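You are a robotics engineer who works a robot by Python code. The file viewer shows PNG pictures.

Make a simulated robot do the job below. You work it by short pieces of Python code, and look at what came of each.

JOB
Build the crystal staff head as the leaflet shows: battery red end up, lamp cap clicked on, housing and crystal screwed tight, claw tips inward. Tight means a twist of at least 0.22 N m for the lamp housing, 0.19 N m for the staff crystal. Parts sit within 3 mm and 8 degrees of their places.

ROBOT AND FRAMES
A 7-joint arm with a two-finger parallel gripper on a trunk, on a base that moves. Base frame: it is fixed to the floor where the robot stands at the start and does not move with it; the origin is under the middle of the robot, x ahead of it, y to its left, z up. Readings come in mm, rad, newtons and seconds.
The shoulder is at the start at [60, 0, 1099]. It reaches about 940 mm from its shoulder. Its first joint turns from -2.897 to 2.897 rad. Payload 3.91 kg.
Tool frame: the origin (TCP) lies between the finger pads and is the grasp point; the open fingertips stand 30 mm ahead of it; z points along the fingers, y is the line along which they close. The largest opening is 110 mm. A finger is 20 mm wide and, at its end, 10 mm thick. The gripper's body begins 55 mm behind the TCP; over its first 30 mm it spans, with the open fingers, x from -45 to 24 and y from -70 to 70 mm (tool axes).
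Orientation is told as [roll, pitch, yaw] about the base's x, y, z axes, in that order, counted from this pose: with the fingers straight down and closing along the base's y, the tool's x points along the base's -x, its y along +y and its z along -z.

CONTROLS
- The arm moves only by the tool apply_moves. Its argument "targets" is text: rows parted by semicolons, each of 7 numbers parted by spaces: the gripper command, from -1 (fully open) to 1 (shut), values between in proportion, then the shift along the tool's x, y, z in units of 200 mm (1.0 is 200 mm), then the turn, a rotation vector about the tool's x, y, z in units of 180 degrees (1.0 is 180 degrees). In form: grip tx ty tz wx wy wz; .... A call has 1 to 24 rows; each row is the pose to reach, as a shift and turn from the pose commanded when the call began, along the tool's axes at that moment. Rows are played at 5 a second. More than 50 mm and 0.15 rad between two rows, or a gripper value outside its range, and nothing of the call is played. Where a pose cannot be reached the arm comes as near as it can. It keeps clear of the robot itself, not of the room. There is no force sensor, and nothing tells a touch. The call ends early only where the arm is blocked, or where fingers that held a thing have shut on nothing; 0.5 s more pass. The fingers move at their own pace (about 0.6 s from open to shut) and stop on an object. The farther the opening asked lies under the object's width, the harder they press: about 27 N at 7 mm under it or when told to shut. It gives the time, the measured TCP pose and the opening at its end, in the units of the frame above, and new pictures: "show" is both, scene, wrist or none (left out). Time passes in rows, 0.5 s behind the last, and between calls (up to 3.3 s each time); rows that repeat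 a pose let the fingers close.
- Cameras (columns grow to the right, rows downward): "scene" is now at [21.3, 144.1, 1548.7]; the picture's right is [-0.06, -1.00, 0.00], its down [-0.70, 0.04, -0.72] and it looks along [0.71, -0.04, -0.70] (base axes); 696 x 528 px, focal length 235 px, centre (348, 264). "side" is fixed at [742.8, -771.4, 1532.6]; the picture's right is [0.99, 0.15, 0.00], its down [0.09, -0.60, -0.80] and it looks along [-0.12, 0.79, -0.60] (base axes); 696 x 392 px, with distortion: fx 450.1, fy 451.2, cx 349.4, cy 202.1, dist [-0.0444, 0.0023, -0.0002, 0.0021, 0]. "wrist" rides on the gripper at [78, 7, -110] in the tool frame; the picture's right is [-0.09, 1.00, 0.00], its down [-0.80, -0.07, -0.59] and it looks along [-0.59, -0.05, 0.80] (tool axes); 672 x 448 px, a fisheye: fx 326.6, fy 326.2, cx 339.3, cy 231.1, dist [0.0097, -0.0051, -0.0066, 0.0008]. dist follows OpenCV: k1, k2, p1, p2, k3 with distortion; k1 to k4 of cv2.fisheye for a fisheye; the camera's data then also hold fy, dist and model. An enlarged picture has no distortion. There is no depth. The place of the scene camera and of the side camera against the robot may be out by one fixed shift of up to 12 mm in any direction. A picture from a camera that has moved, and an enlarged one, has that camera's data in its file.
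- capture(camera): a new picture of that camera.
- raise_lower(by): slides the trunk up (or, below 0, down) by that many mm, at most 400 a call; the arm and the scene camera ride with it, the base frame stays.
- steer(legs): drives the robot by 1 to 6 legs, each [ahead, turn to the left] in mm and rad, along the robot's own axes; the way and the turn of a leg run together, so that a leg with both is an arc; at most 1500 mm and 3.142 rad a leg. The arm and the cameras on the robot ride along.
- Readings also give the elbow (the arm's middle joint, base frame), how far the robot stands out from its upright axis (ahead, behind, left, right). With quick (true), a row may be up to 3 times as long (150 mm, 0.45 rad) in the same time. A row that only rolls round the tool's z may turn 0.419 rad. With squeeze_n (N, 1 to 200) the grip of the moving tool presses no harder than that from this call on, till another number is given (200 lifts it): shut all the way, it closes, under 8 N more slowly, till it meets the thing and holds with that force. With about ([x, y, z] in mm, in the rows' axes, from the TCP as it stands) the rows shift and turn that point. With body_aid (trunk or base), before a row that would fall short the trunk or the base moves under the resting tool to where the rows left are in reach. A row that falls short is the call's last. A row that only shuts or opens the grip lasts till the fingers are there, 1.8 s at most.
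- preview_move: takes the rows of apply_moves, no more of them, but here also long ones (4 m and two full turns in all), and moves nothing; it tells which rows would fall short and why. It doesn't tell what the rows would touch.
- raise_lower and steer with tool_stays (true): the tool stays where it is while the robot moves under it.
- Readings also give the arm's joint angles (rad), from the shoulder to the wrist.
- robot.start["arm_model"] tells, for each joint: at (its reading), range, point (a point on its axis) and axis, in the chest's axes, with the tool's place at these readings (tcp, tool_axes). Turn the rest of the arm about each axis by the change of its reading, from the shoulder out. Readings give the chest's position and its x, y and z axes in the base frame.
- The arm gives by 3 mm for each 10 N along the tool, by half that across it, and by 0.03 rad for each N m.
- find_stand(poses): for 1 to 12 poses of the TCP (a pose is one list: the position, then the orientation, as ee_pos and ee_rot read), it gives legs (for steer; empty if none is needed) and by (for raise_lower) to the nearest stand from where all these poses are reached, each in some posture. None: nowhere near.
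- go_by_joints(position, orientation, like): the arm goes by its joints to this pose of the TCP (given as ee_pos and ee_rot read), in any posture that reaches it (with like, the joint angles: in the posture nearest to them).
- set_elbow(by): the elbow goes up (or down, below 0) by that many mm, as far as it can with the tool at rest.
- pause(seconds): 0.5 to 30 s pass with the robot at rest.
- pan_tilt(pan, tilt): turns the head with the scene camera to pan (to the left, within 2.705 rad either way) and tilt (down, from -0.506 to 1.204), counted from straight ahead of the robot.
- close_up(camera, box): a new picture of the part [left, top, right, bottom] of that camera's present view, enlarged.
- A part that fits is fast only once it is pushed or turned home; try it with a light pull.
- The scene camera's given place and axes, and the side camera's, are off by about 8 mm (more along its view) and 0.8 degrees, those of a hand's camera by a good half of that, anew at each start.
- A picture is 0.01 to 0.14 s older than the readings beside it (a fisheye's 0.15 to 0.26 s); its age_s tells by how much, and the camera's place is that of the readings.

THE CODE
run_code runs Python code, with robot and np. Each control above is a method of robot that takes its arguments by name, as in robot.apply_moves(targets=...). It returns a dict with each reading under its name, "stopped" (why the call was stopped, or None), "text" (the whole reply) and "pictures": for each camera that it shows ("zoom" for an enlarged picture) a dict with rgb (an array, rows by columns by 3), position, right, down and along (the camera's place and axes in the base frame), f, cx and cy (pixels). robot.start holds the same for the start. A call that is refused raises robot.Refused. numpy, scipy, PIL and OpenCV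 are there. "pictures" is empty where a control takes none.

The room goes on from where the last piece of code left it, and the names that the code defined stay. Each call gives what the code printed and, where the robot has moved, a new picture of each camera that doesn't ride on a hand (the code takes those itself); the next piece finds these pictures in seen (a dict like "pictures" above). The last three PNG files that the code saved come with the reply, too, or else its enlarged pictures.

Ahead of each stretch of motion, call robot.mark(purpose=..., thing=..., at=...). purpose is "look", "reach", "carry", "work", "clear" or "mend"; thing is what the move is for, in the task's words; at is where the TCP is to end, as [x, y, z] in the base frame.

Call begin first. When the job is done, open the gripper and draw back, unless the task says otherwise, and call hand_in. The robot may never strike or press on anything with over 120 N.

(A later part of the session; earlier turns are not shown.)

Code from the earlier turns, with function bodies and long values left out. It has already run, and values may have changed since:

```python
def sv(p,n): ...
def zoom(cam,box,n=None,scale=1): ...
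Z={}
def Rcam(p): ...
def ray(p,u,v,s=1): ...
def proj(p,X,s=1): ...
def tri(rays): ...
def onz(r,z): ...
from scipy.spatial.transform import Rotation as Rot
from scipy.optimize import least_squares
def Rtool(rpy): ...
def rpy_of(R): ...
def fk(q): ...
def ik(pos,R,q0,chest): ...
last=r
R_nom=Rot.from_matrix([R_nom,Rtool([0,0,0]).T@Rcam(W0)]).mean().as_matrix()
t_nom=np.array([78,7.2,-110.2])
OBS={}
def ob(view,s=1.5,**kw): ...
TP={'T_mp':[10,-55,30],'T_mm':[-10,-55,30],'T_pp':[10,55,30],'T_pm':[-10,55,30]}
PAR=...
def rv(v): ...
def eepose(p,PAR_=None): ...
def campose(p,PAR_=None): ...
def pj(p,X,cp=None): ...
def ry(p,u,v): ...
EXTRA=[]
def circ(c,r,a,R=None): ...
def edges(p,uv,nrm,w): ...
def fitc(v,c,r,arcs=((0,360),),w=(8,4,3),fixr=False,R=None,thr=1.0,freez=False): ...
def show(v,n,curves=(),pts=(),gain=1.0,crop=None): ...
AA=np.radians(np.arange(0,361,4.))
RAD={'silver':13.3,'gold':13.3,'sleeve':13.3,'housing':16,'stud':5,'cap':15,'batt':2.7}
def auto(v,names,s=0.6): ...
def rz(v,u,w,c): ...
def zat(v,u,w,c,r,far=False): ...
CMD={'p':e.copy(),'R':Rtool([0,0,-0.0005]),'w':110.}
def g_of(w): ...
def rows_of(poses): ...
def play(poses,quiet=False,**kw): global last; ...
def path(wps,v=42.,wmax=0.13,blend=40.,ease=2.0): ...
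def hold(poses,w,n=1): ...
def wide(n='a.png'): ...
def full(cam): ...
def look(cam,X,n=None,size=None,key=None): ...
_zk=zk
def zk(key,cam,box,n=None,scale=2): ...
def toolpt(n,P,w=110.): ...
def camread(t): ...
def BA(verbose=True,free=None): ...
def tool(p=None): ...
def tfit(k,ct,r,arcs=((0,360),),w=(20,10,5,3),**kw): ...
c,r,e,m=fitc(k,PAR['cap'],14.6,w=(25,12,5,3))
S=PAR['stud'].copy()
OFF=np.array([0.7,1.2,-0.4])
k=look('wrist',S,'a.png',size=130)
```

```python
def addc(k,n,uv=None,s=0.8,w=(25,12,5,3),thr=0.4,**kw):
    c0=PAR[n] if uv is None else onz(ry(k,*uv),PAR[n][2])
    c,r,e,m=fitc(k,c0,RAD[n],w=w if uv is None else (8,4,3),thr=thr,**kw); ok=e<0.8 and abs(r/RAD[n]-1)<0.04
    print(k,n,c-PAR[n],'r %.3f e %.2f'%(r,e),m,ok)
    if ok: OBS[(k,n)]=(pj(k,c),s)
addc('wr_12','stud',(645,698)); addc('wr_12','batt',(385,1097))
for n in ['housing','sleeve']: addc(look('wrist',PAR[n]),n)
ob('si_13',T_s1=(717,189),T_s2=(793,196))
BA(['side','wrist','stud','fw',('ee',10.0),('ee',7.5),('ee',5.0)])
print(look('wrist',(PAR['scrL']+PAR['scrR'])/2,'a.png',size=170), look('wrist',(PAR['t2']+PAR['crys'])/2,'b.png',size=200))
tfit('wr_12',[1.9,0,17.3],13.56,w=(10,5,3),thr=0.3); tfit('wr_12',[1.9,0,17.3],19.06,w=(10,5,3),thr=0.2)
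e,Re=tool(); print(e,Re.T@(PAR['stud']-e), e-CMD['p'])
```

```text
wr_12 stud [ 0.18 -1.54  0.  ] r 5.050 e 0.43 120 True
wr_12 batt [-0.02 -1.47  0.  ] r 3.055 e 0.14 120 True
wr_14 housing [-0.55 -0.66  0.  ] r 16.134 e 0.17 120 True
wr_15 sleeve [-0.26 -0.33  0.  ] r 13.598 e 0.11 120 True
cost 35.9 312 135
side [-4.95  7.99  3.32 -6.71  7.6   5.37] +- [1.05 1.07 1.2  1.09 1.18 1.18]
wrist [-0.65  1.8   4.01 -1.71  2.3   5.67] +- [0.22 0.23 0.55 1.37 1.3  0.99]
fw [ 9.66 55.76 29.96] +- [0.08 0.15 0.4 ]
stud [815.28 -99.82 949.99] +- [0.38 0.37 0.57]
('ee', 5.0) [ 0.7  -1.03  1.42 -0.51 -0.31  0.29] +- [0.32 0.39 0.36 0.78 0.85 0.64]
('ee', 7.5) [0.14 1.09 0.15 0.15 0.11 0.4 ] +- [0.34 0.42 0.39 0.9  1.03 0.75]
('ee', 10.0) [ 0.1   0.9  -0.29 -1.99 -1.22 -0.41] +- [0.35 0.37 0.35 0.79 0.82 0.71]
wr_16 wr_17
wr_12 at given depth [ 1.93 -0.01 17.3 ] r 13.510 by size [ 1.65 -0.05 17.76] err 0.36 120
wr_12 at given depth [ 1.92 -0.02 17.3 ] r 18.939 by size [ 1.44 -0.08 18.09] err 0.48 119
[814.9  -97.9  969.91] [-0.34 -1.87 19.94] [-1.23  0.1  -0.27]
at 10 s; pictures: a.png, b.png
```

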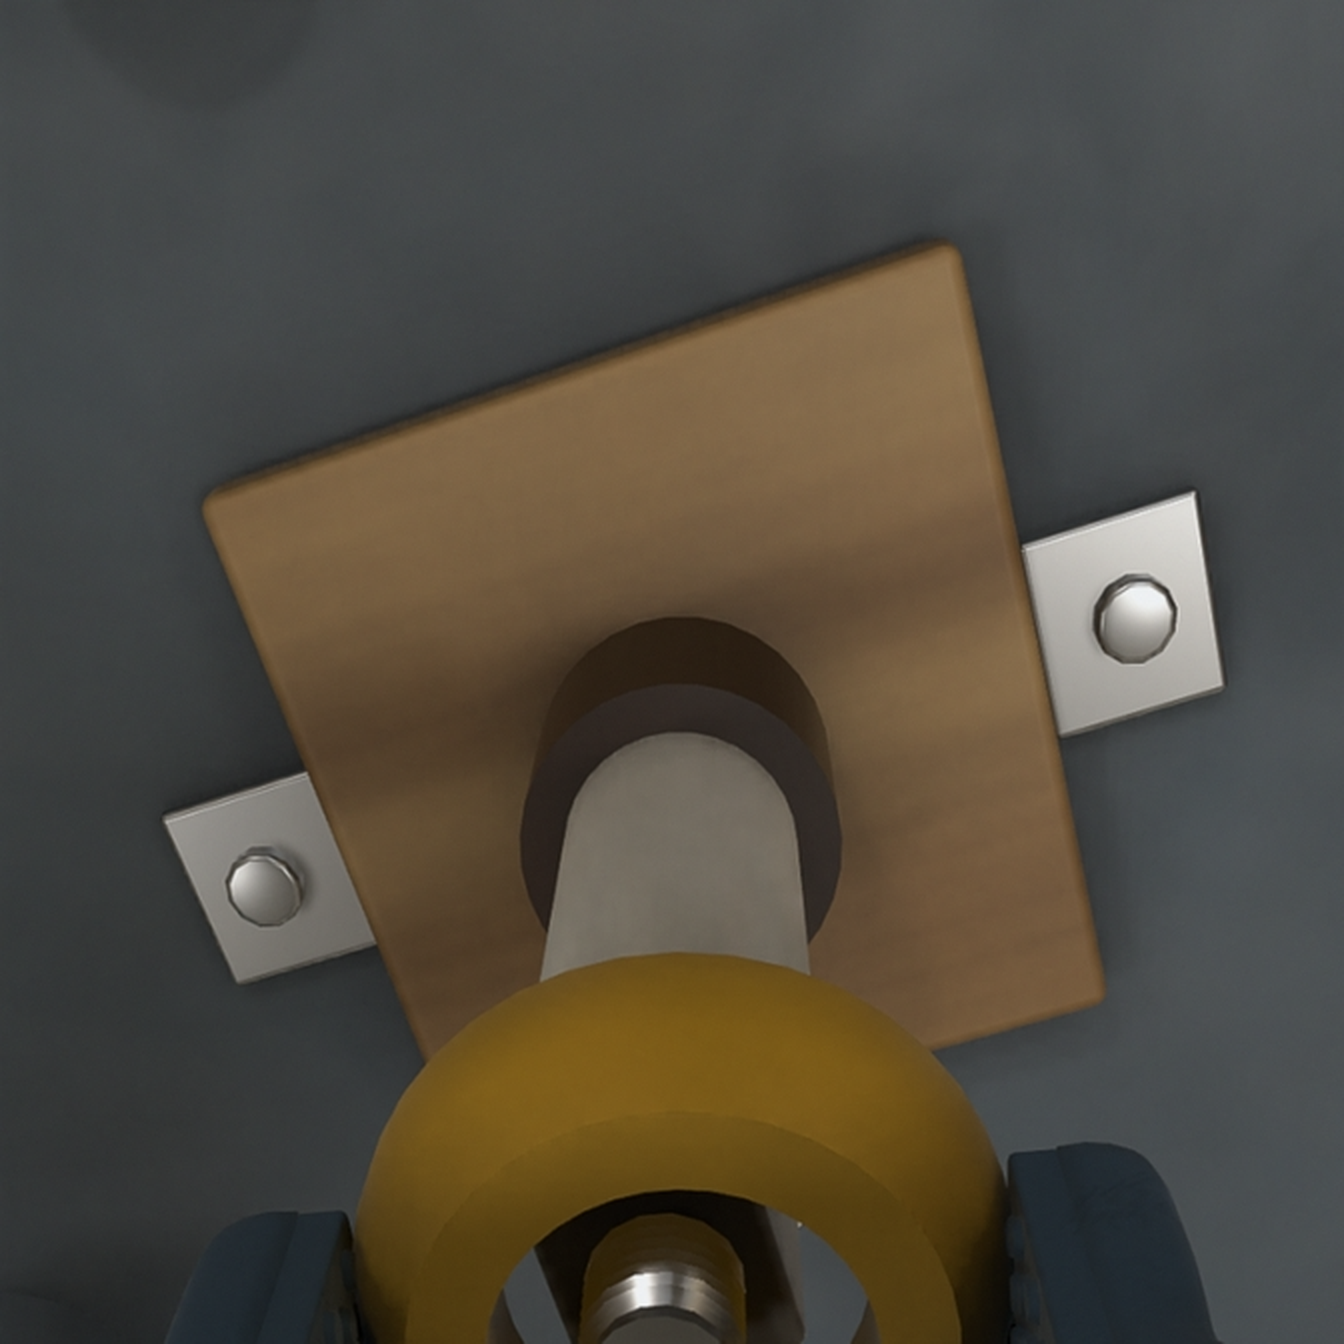

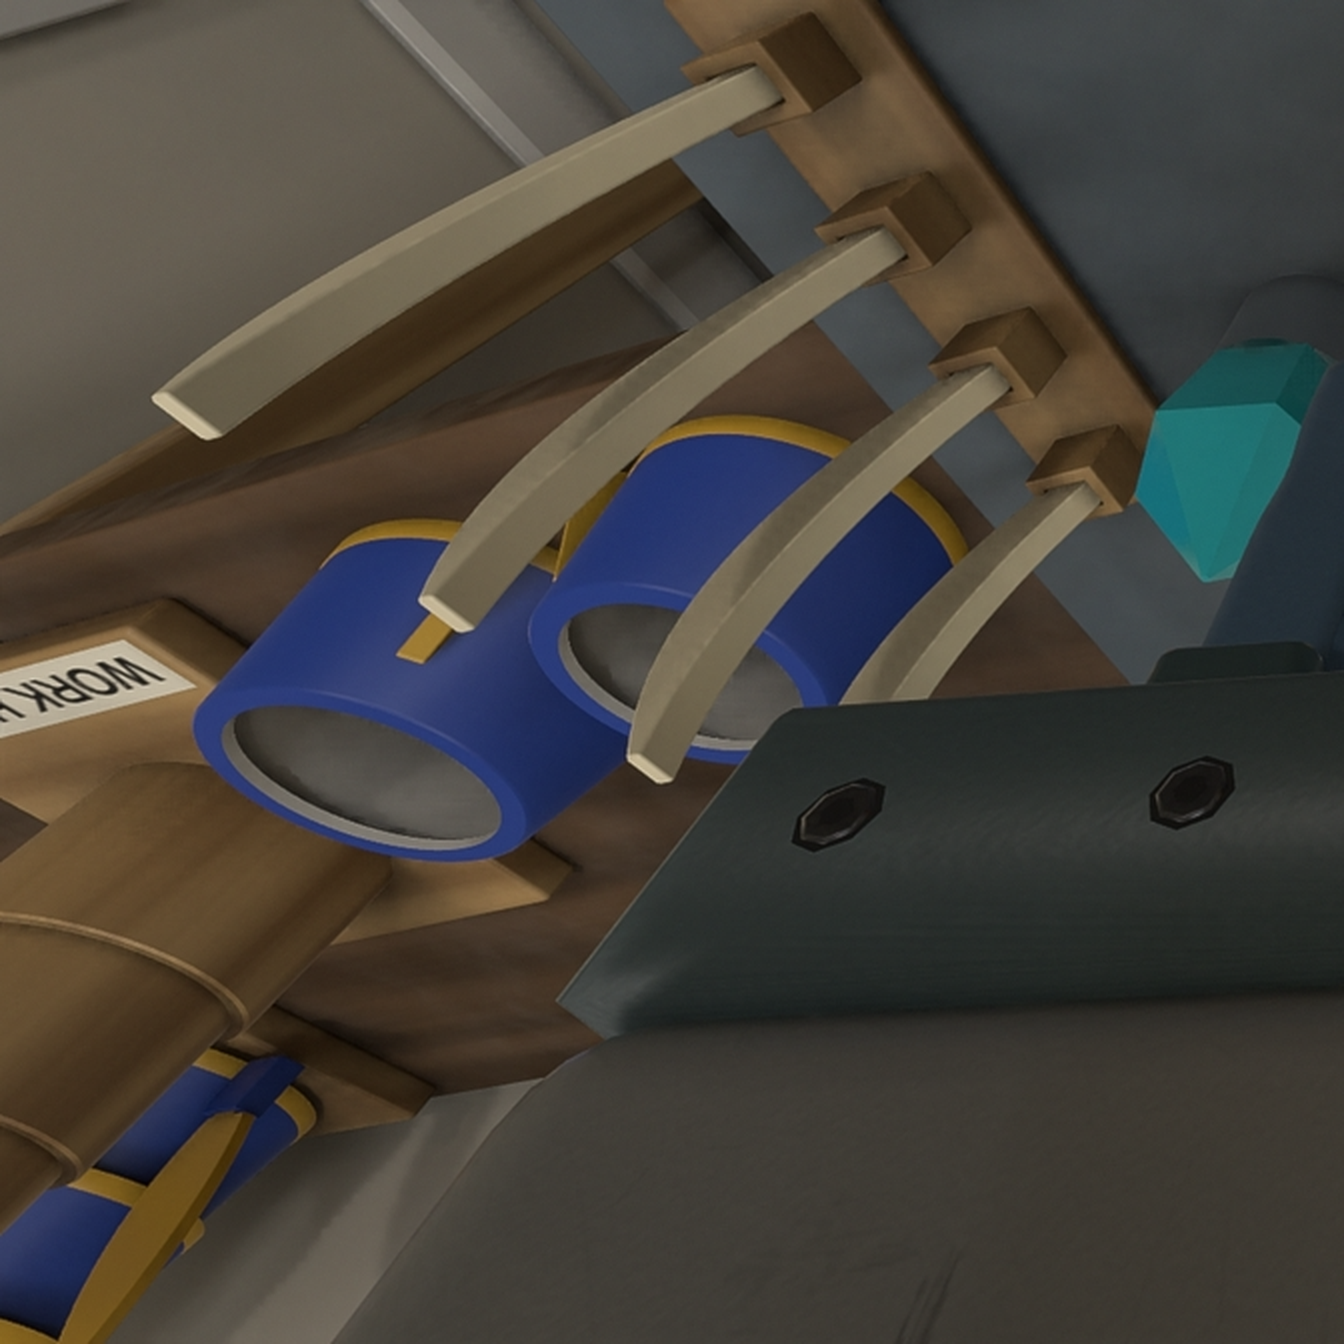

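```python
ob('wr_16',2,scrR=(264,889),scrL=(1137,620),tabR1=(165,818),tabR2=(238,983),tabL1=(1195,491),tabL2=(1223,688))
ob('wr_17',2.5,t1=(186,416),t2=(446,613),t3=(651,768),crys=(1208,581))
BA(['side','wrist','stud','fw',('ee',10.0),('ee',7.5),('ee',5.0),'gold'])
e,Re=tool(); print(e,Re.T@(PAR['stud']-e), e-CMD['p'],rpy_of(Re)*1000)
g=tfit('wr_12',[1.9,0,17.6],13.56,w=(10,5,3),thr=0.3)
e7,R7=eepose(Z['wr_8']); print('gold in tool at grasp',R7.T@(PAR['gold']-e7))
c=e+Re@g
show('si_13','a.png',[circ(c,13.56,AA),circ(c,19.06,AA),circ(c-[0,0,13],24.2,AA),circ([*PAR['stud'][:2],917.5],13,AA),circ([*PAR['stud'][:2],880],13,AA)])
```

```text
cost 39.4 332 135
side [-5.09  8.1   3.48 -6.96  7.73  5.29] +- [1.04 1.06 1.19 1.04 1.17 1.17]
wrist [-0.66  1.81  4.08 -1.86  2.26  5.6 ] +- [0.22 0.22 0.55 1.34 1.25 0.98]
fw [ 9.65 55.74 29.96] +- [0.08 0.15 0.4 ]
gold [699.95  -0.02 813.1 ] +- [0.4  0.4  0.65]
stud [815.3  -99.81 949.97] +- [0.38 0.37 0.57]
('ee', 5.0) [ 0.69 -1.03  1.42 -0.67 -0.38  0.21] +- [0.32 0.39 0.35 0.78 0.85 0.64]
('ee', 7.5) [0.15 1.05 0.17 0.19 0.15 0.44] +- [0.34 0.41 0.39 0.9  1.03 0.75]
('ee', 10.0) [ 0.13  0.91 -0.32 -1.79 -1.16 -0.32] +- [0.35 0.37 0.35 0.77 0.8  0.68]
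[814.93 -97.89 969.88] [-0.32 -1.86 19.91] [-1.2   0.11 -0.3 ] [-2.79 -2.16  1.69]
wr_12 at given depth [ 1.75 -0.03 17.6 ] r 13.538 by size [ 1.63 -0.05 17.8 ] err 0.35 120
gold in tool at grasp [ 0.72 -2.31 17.67]
at 10 s; pictures: a.png
```

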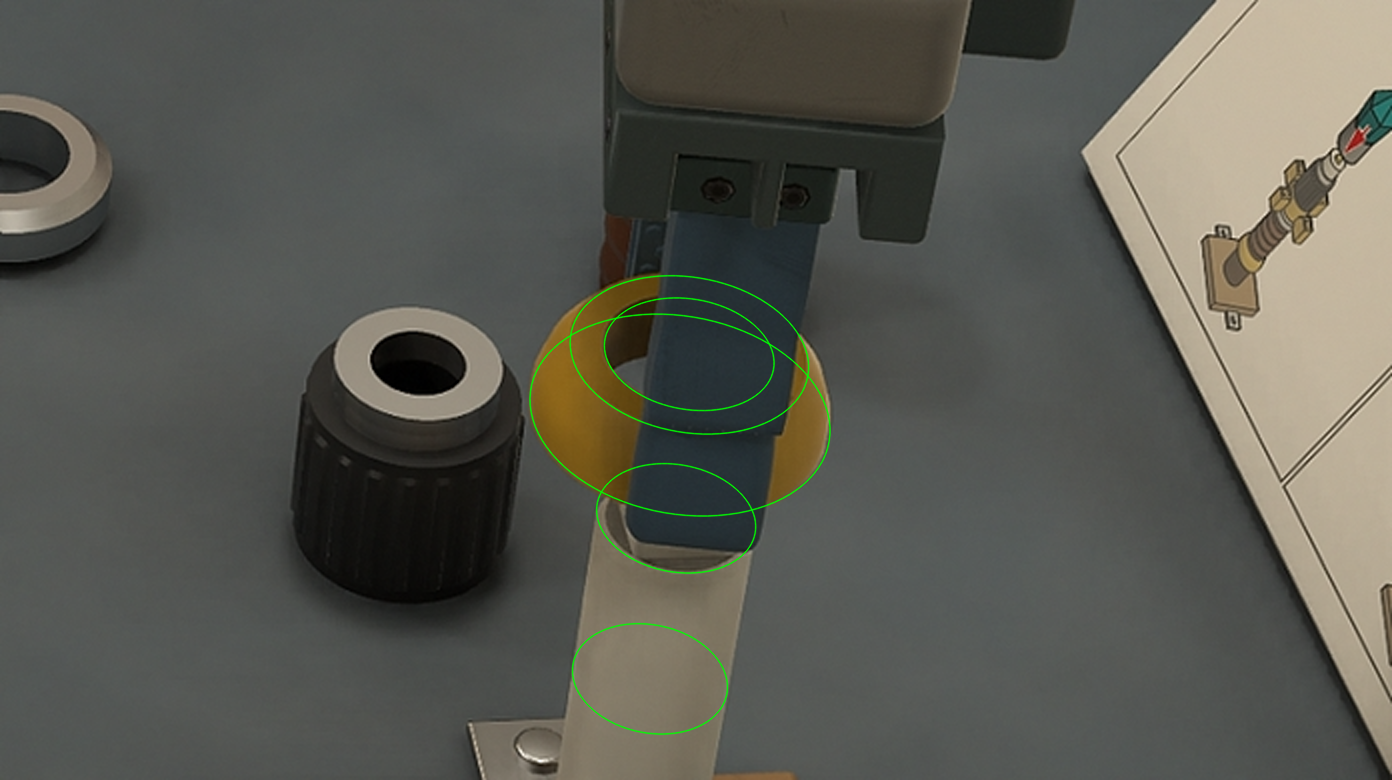

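```python
def loc(names,rough=(25,12,5,3)):
    ks=[(look('wrist',PAR[n]),n) for n in names]; key=('ee',last['time_s'])
    for k,n in ks:
        if n!='stud': addc(k,n,w=rough)
    BA(False,free=[key])
    for k,n in ks:
        if n=='stud': addc(k,n,w=(8,4,3))
    BA([key],free=[key]); e,Re=tool(); print('ee',e,'minus cmd',e-CMD['p'],'rot err',Rot.from_matrix(Re@CMD['R'].T).as_rotvec()*1000); return e,Re
play(path([(CMD['p']+[2.02,-1.82,-2.5],Rtool([0.002,0.002,0.002]))]))
e,Re=loc(['batt','housing','sleeve','stud']); print(Re.T@(PAR['stud']-e))
k=look('wrist',PAR['stud'],'a.png',size=130); tfit(k,[1.7,0,17.7],13.56,w=(10,5,3),thr=0.3)
```

```text
t 10.6 ee [817.7, -100.5, 967.6] [-0.001, 0.001, 0.002] err [-0.45 -0.68 -0.08] [-3.   -1.01  0.  ] w 45.5 q [-0.243, 0.503, -0.572, 2.047, 0.41, 0.703, -0.595] trunk [-544.0, 66.0]
wr_18 batt [ 1.08 -1.53  0.  ] r 3.021 e 0.17 120 True
wr_19 housing [ 1.97 -2.1   0.  ] r 15.971 e 0.20 120 True
wr_20 sleeve [ 1.86 -2.36  0.  ] r 13.475 e 0.17 120 True
cost 51.0 350 6
wr_21 stud [ 0.08 -0.11  0.  ] r 5.412 e 1.38 105 False
cost 51.0 350 6
('ee', 10.6) [-2.14  1.87  1.   -1.2  -0.86  0.6 ] +- [0.17 0.16 0.13 0.83 1.13 0.52]
ee [815.56 -98.63 968.6 ] minus cmd [-2.59  1.19  0.92] rot err [-4.2  -1.86  0.6 ]
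[ 0.26 -1.14 18.63]
wr_22 at given depth [ 1.68 -0.04 17.7 ] r 13.552 by size [ 1.63 -0.05 17.78] err 0.28 120
at 11 s; pictures: scene, side, a.png
```

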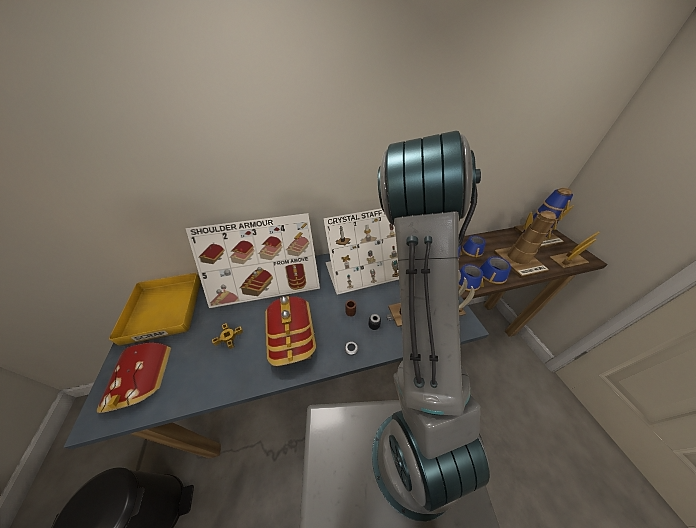

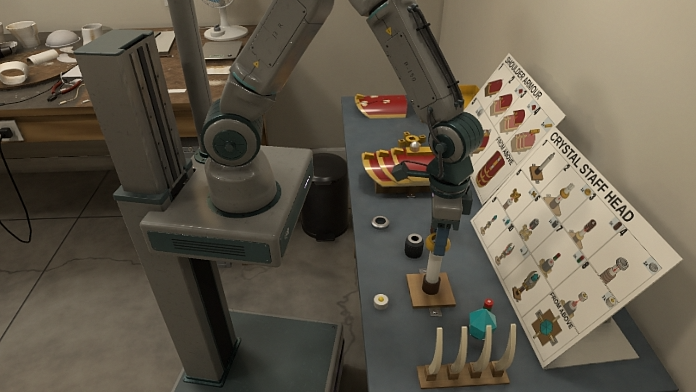

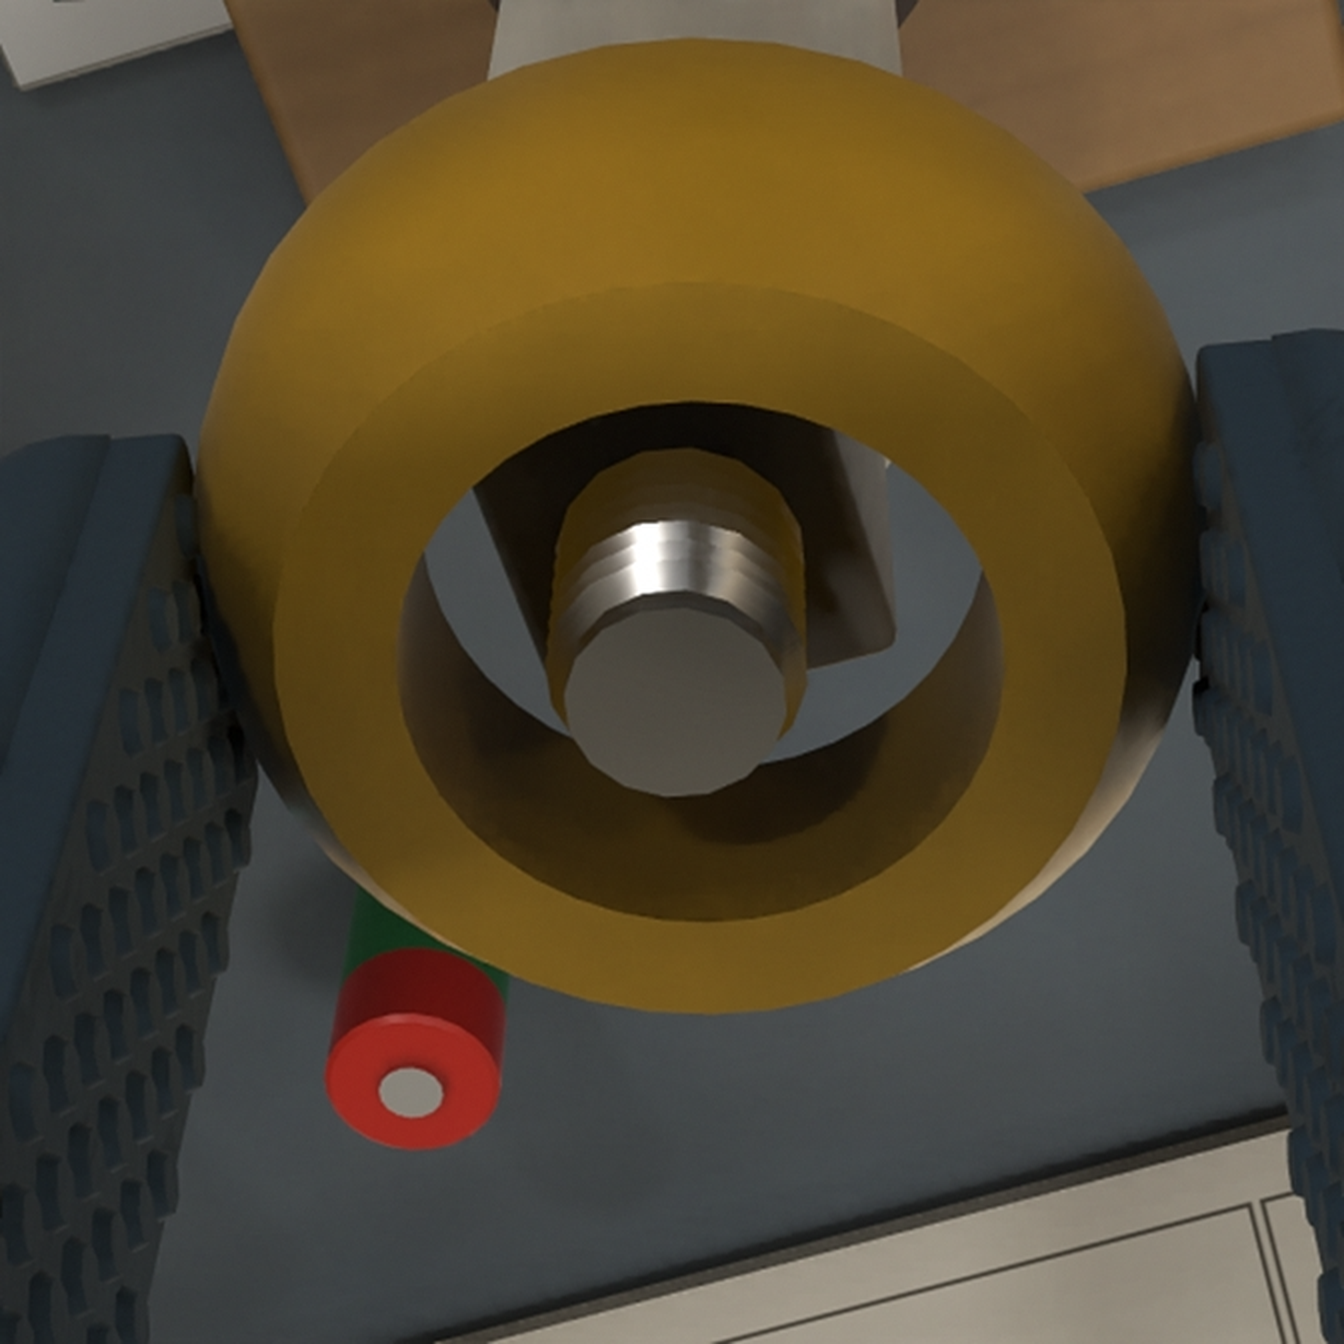

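```python
k=look('wrist',PAR['stud'],'a.png',size=130); print(Z[k]['age_s'],Z[k]['position'],Z['wr_22']['position'],Z['wr_12']['position'])
for kk in ['wr_22',k]: print(fitc(kk,onz(ry(kk,675,701),PAR['stud'][2]),5.05,w=(5,3),thr=.3), fitc(kk,PAR['batt'],3.05,w=(15,5,3)))
k=look('side',S+[0,0,-5],'b.png')
for kk in ['si_13',k]:
    print(fitc(kk,[813.3,-98,939],24.2,arcs=((150,230),(-40,20)),w=(15,8,4,3),fixr=True))
```

```text
0.193 [ 739.4  -92.9 1078.2] [ 739.4  -92.9 1078.2] [ 736.9  -90.5 1080.6]
(array([ 815.82, -100.06,  949.97]), np.float64(5.001992455175745), 0.4460815075535366, 120) (array([ 929.55, -139.64,  833.35]), np.float64(3.0353064161864673), 0.1400870047308614, 120)
(array([ 815.82, -100.06,  949.97]), np.float64(5.002481395415135), 0.47833041199329823, 120) (array([ 929.55, -139.64,  833.35]), np.float64(3.035328668007326), 0.1346956681875723, 120)
(array([813.05, -97.99, 939.  ]), 24.2, 0.7507029623041753, 47)
(array([ 814.84, -102.91,  939.  ]), 24.2, 0.684415776272776, 47)
at 11 s; pictures: a.png, b.png
```

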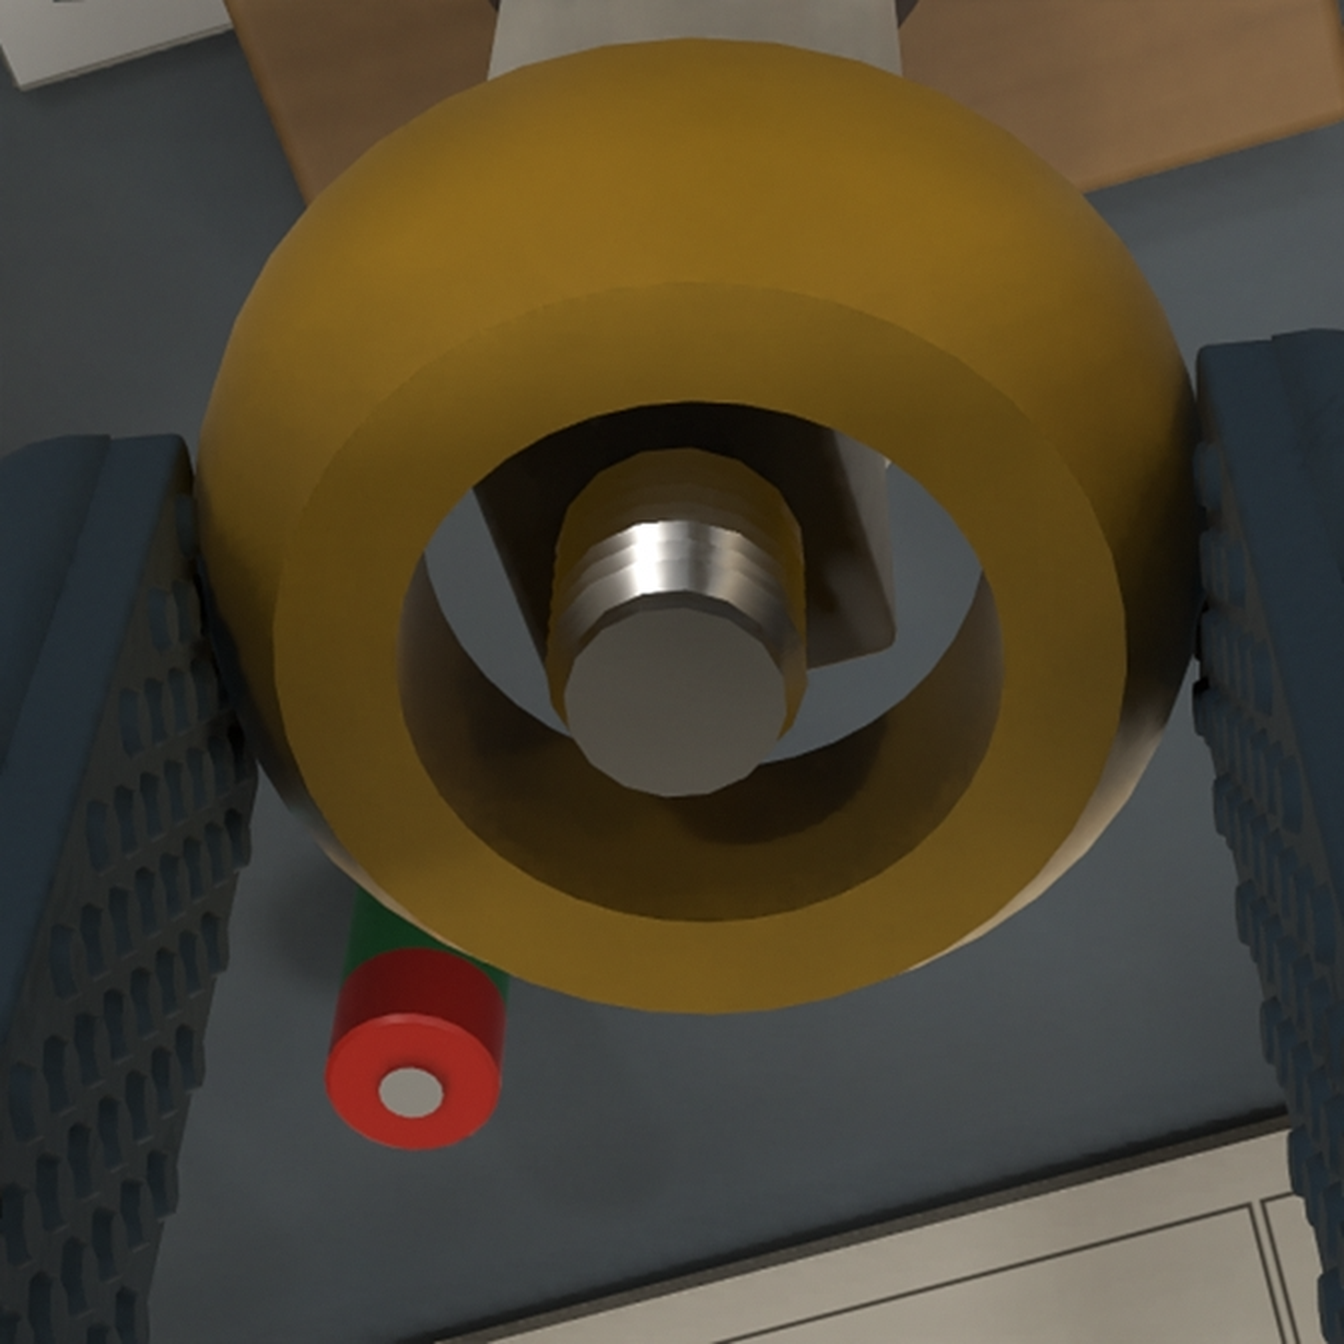

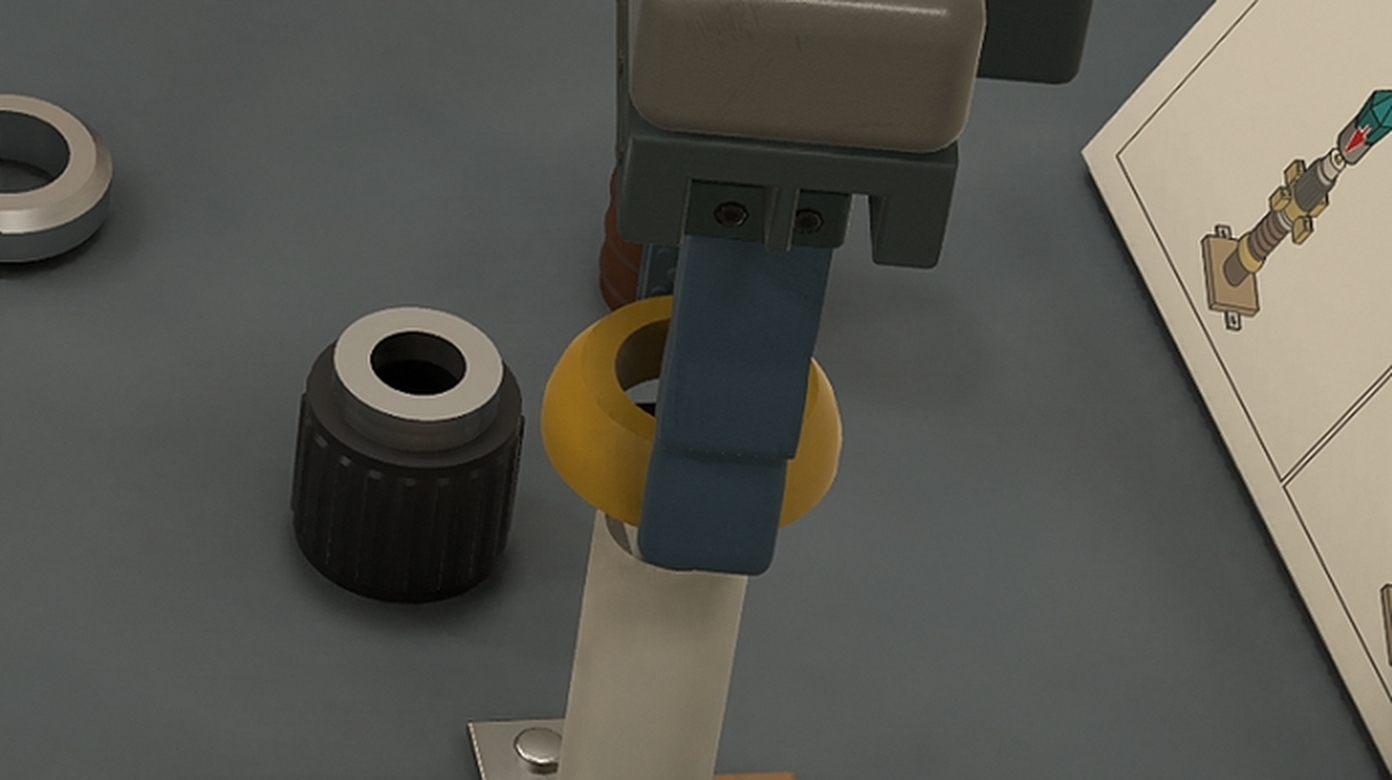

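```python
def settle():
    global last
    last=robot.pause(seconds=0.5); print('settled',last['time_s'],last['ee_pos'],last['ee_rot'],last['gripper_width'],'err',np.array(last['ee_pos'])-CMD['p'])
for (v,n) in list(OBS):
    if Z[v]['t']==10.6: del OBS[(v,n)]
del PAR[('ee',10.6)]
settle()
e,Re=loc(['batt','housing','sleeve']); print(Re.T@(PAR['stud']-e))
k=look('wrist',PAR['stud'],'a.png',size=130); tfit(k,[1.7,0,17.7],13.56,w=(10,5,3),thr=0.3); print(pj(k,PAR['stud']))
k=look('side',S+[0,0,-5],'b.png'); print(k,[pj(k,e+Re@toolpt(n,PAR,45.5)) for n in ['T_s1','T_s2']])
```

```text
settled 11.1 [817.4, -100.4, 967.8] [-0.003, -0.001, 0.002] 45.5 err [-0.75 -0.58  0.12]
wr_25 batt [ 0.36 -0.52  0.  ] r 3.039 e 0.13 120 True
wr_26 housing [ 0.38 -0.48  0.  ] r 16.013 e 0.20 120 True
wr_27 sleeve [ 0.42 -0.53  0.  ] r 13.504 e 0.15 120 True
cost 40.8 350 6
cost 40.8 350 6
('ee', 11.1) [-0.42  0.52 -0.02 -0.03 -0.34  0.12] +- [0.16 0.15 0.12 0.77 1.01 0.49]
ee [816.98 -99.88 967.78] minus cmd [-1.16 -0.07  0.1 ] rot err [-5.02 -3.35  0.12]
[ 1.71  0.13 17.81]
wr_28 at given depth [ 1.69 -0.05 17.7 ] r 13.552 by size [ 1.64 -0.06 17.78] err 0.37 120
[682.31 694.75]
si_29 [array([731.09, 211.54]), array([806.36, 218.37])]
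at 11 s; pictures: scene, side, a.png, b.png
```

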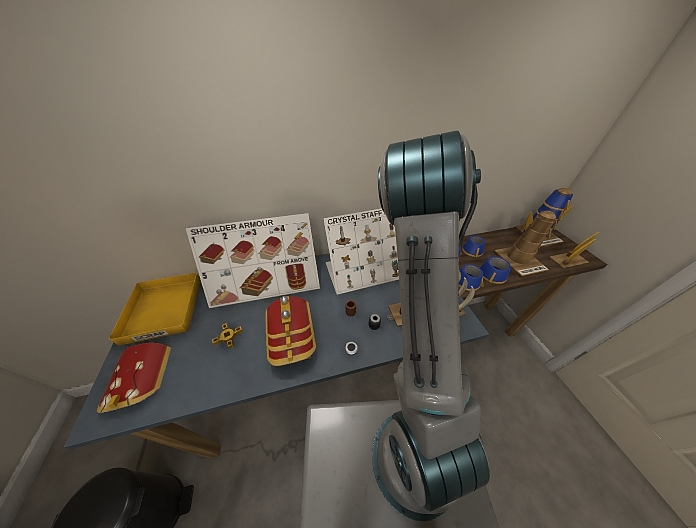

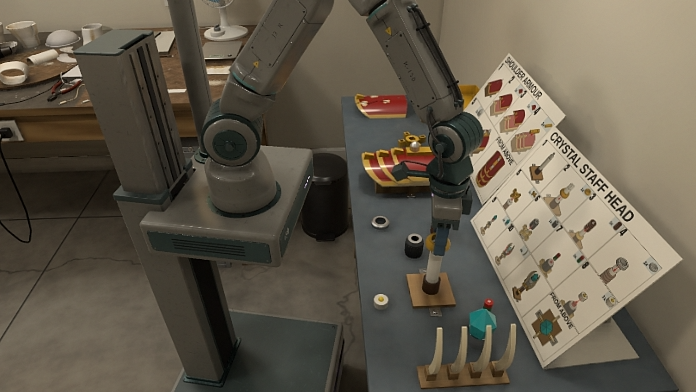

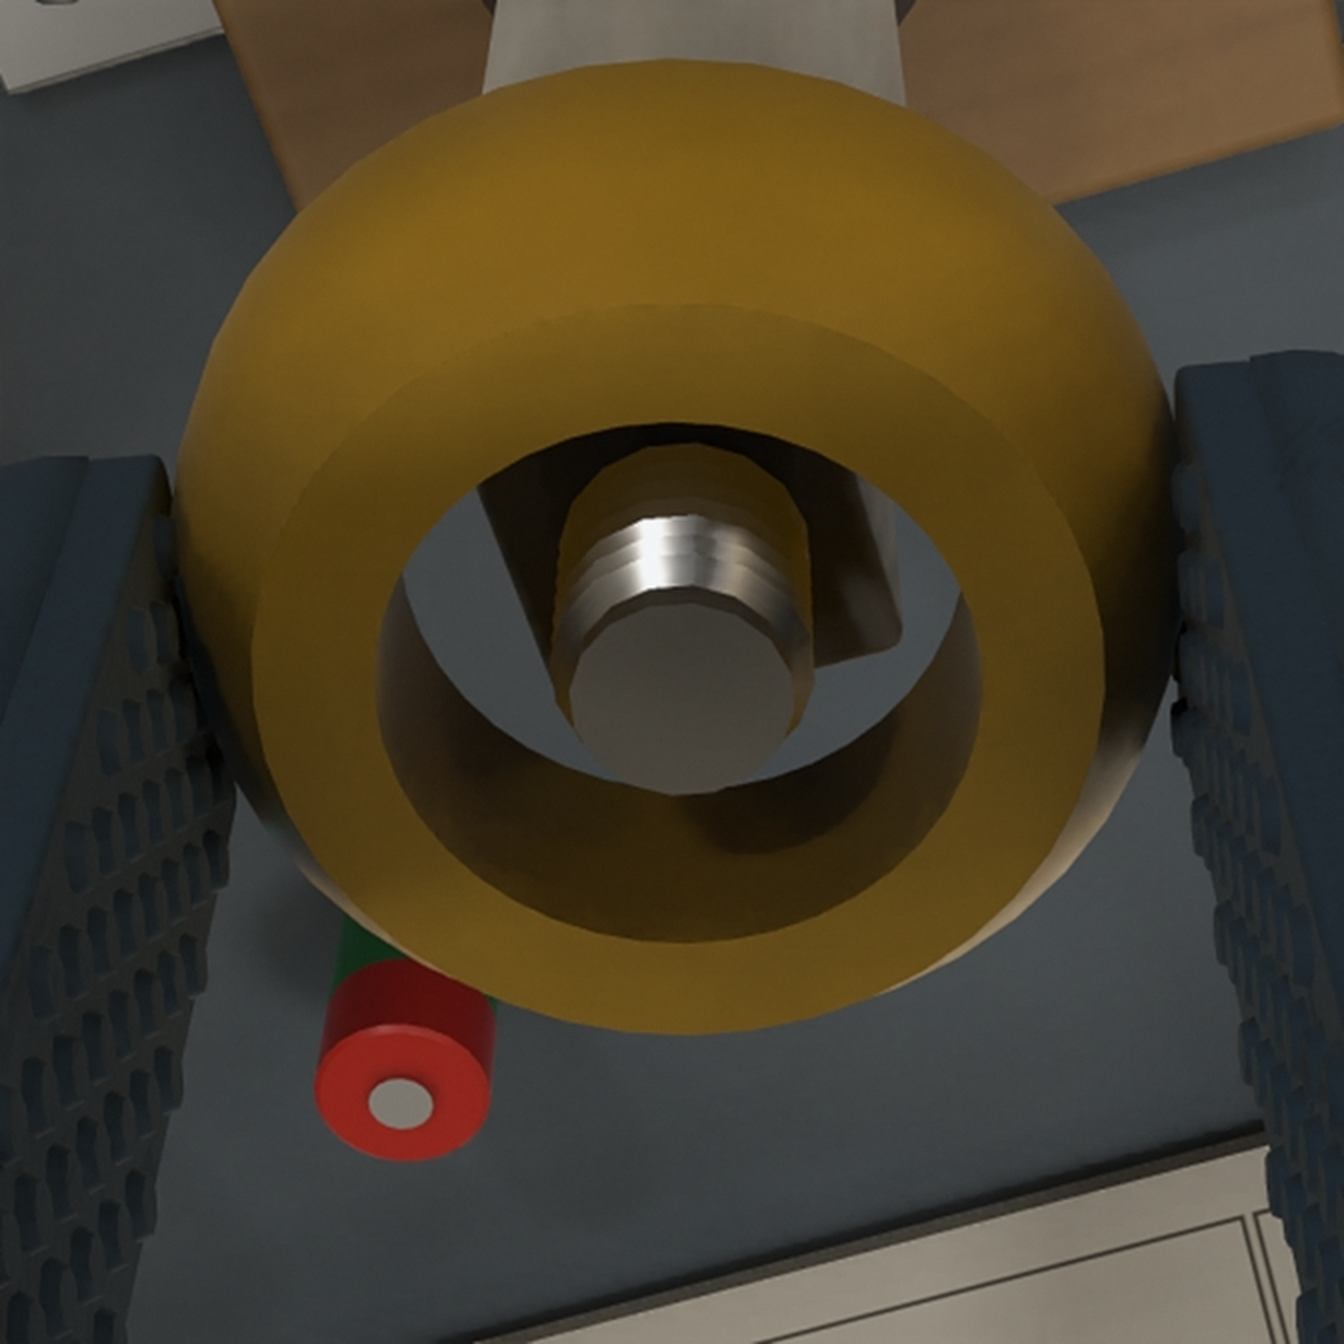

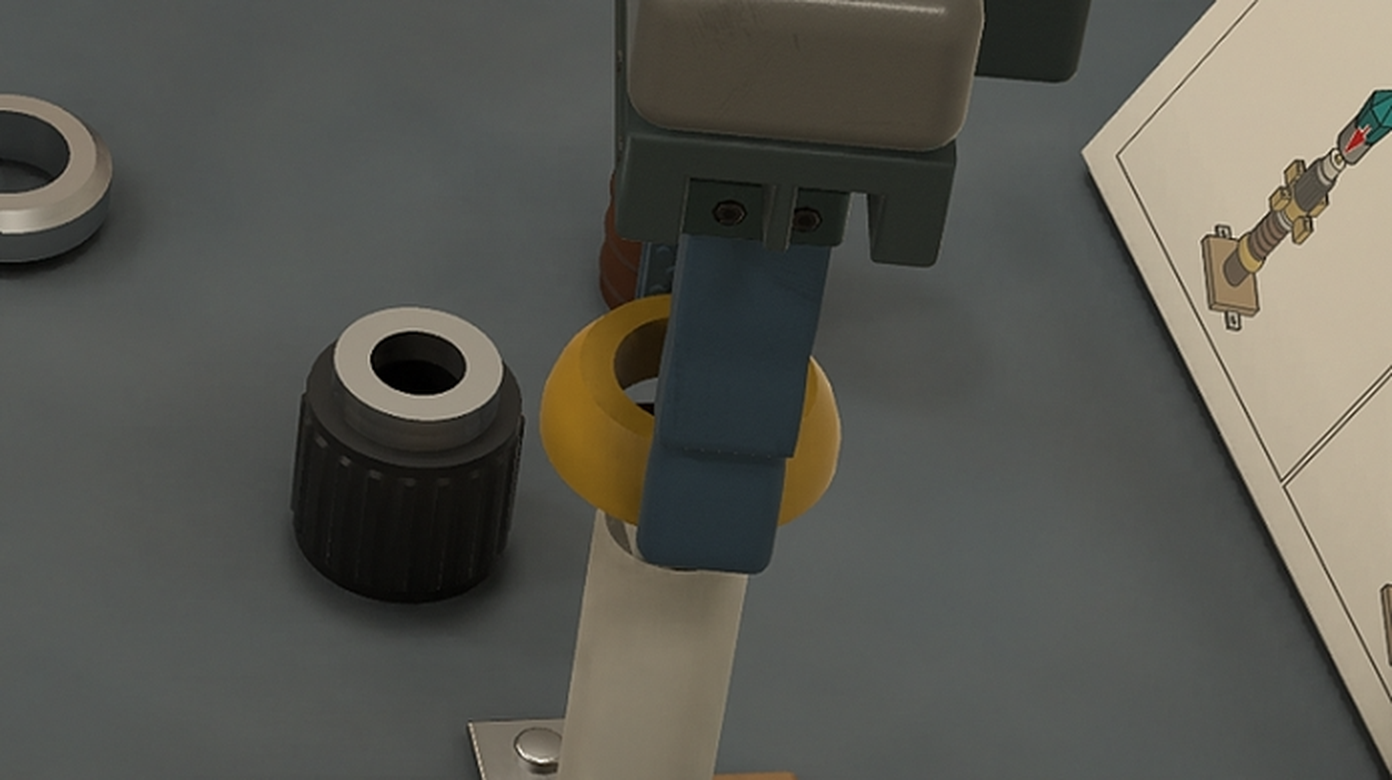

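```python
ob('si_29',T_s1=(729.5,212),T_s2=(805,219)); addc('wr_28','stud',(683,697))
p0=CMD['p']+[0.05,0.15,0]
play(path([([p0[0],p0[1],943],)],v=8))
if abs(last['ee_pos'][2]-943)<1.2:
    k=look('wrist',tool()[0]-[0,0,18],size=150); g=tfit(k,[1.7,0,17.7],19.0,w=(10,5,3),thr=0.2,arcs=((-130,130),))
    if abs(g[2]-17.8)<1.5: play(path([([p0[0],p0[1],901],)],v=16))
settle(); wide('a.png'); look('side',S+[0,0,-60],'b.png')
```

```text
wr_28 stud [ 0.33 -0.06  0.  ] r 5.007 e 0.48 120 True
t 12.5 ee [817.6, -100.1, 942.9] [0.003, 0.003, 0.001] err [-0.6  -0.43 -0.1 ] [ 1.  1. -1.] w 45.5 q [-0.204, 0.552, -0.529, 2.053, 0.454, 0.656, -0.628] trunk [-544.0, 66.0]
wr_30 at given depth [ 1.69 -0.06 17.7 ] r 18.985 by size [ 1.63 -0.07 17.8 ] err 0.32 87
t 13.7 ee [819.8, -99.5, 902.1] [0.003, 0.003, 0.001] err [1.6  0.17 1.1 ] [ 1.  1. -1.] w 45.5 q [-0.143, 0.634, -0.456, 2.061, 0.517, 0.562, -0.682] trunk [-544.0, 66.0]
settled 14.2 [819.8, -99.5, 902.0] [0.003, 0.003, 0.001] 45.5 err [1.6  0.17 1.  ]
at 14 s; pictures: scene, side, a.png, b.png
```

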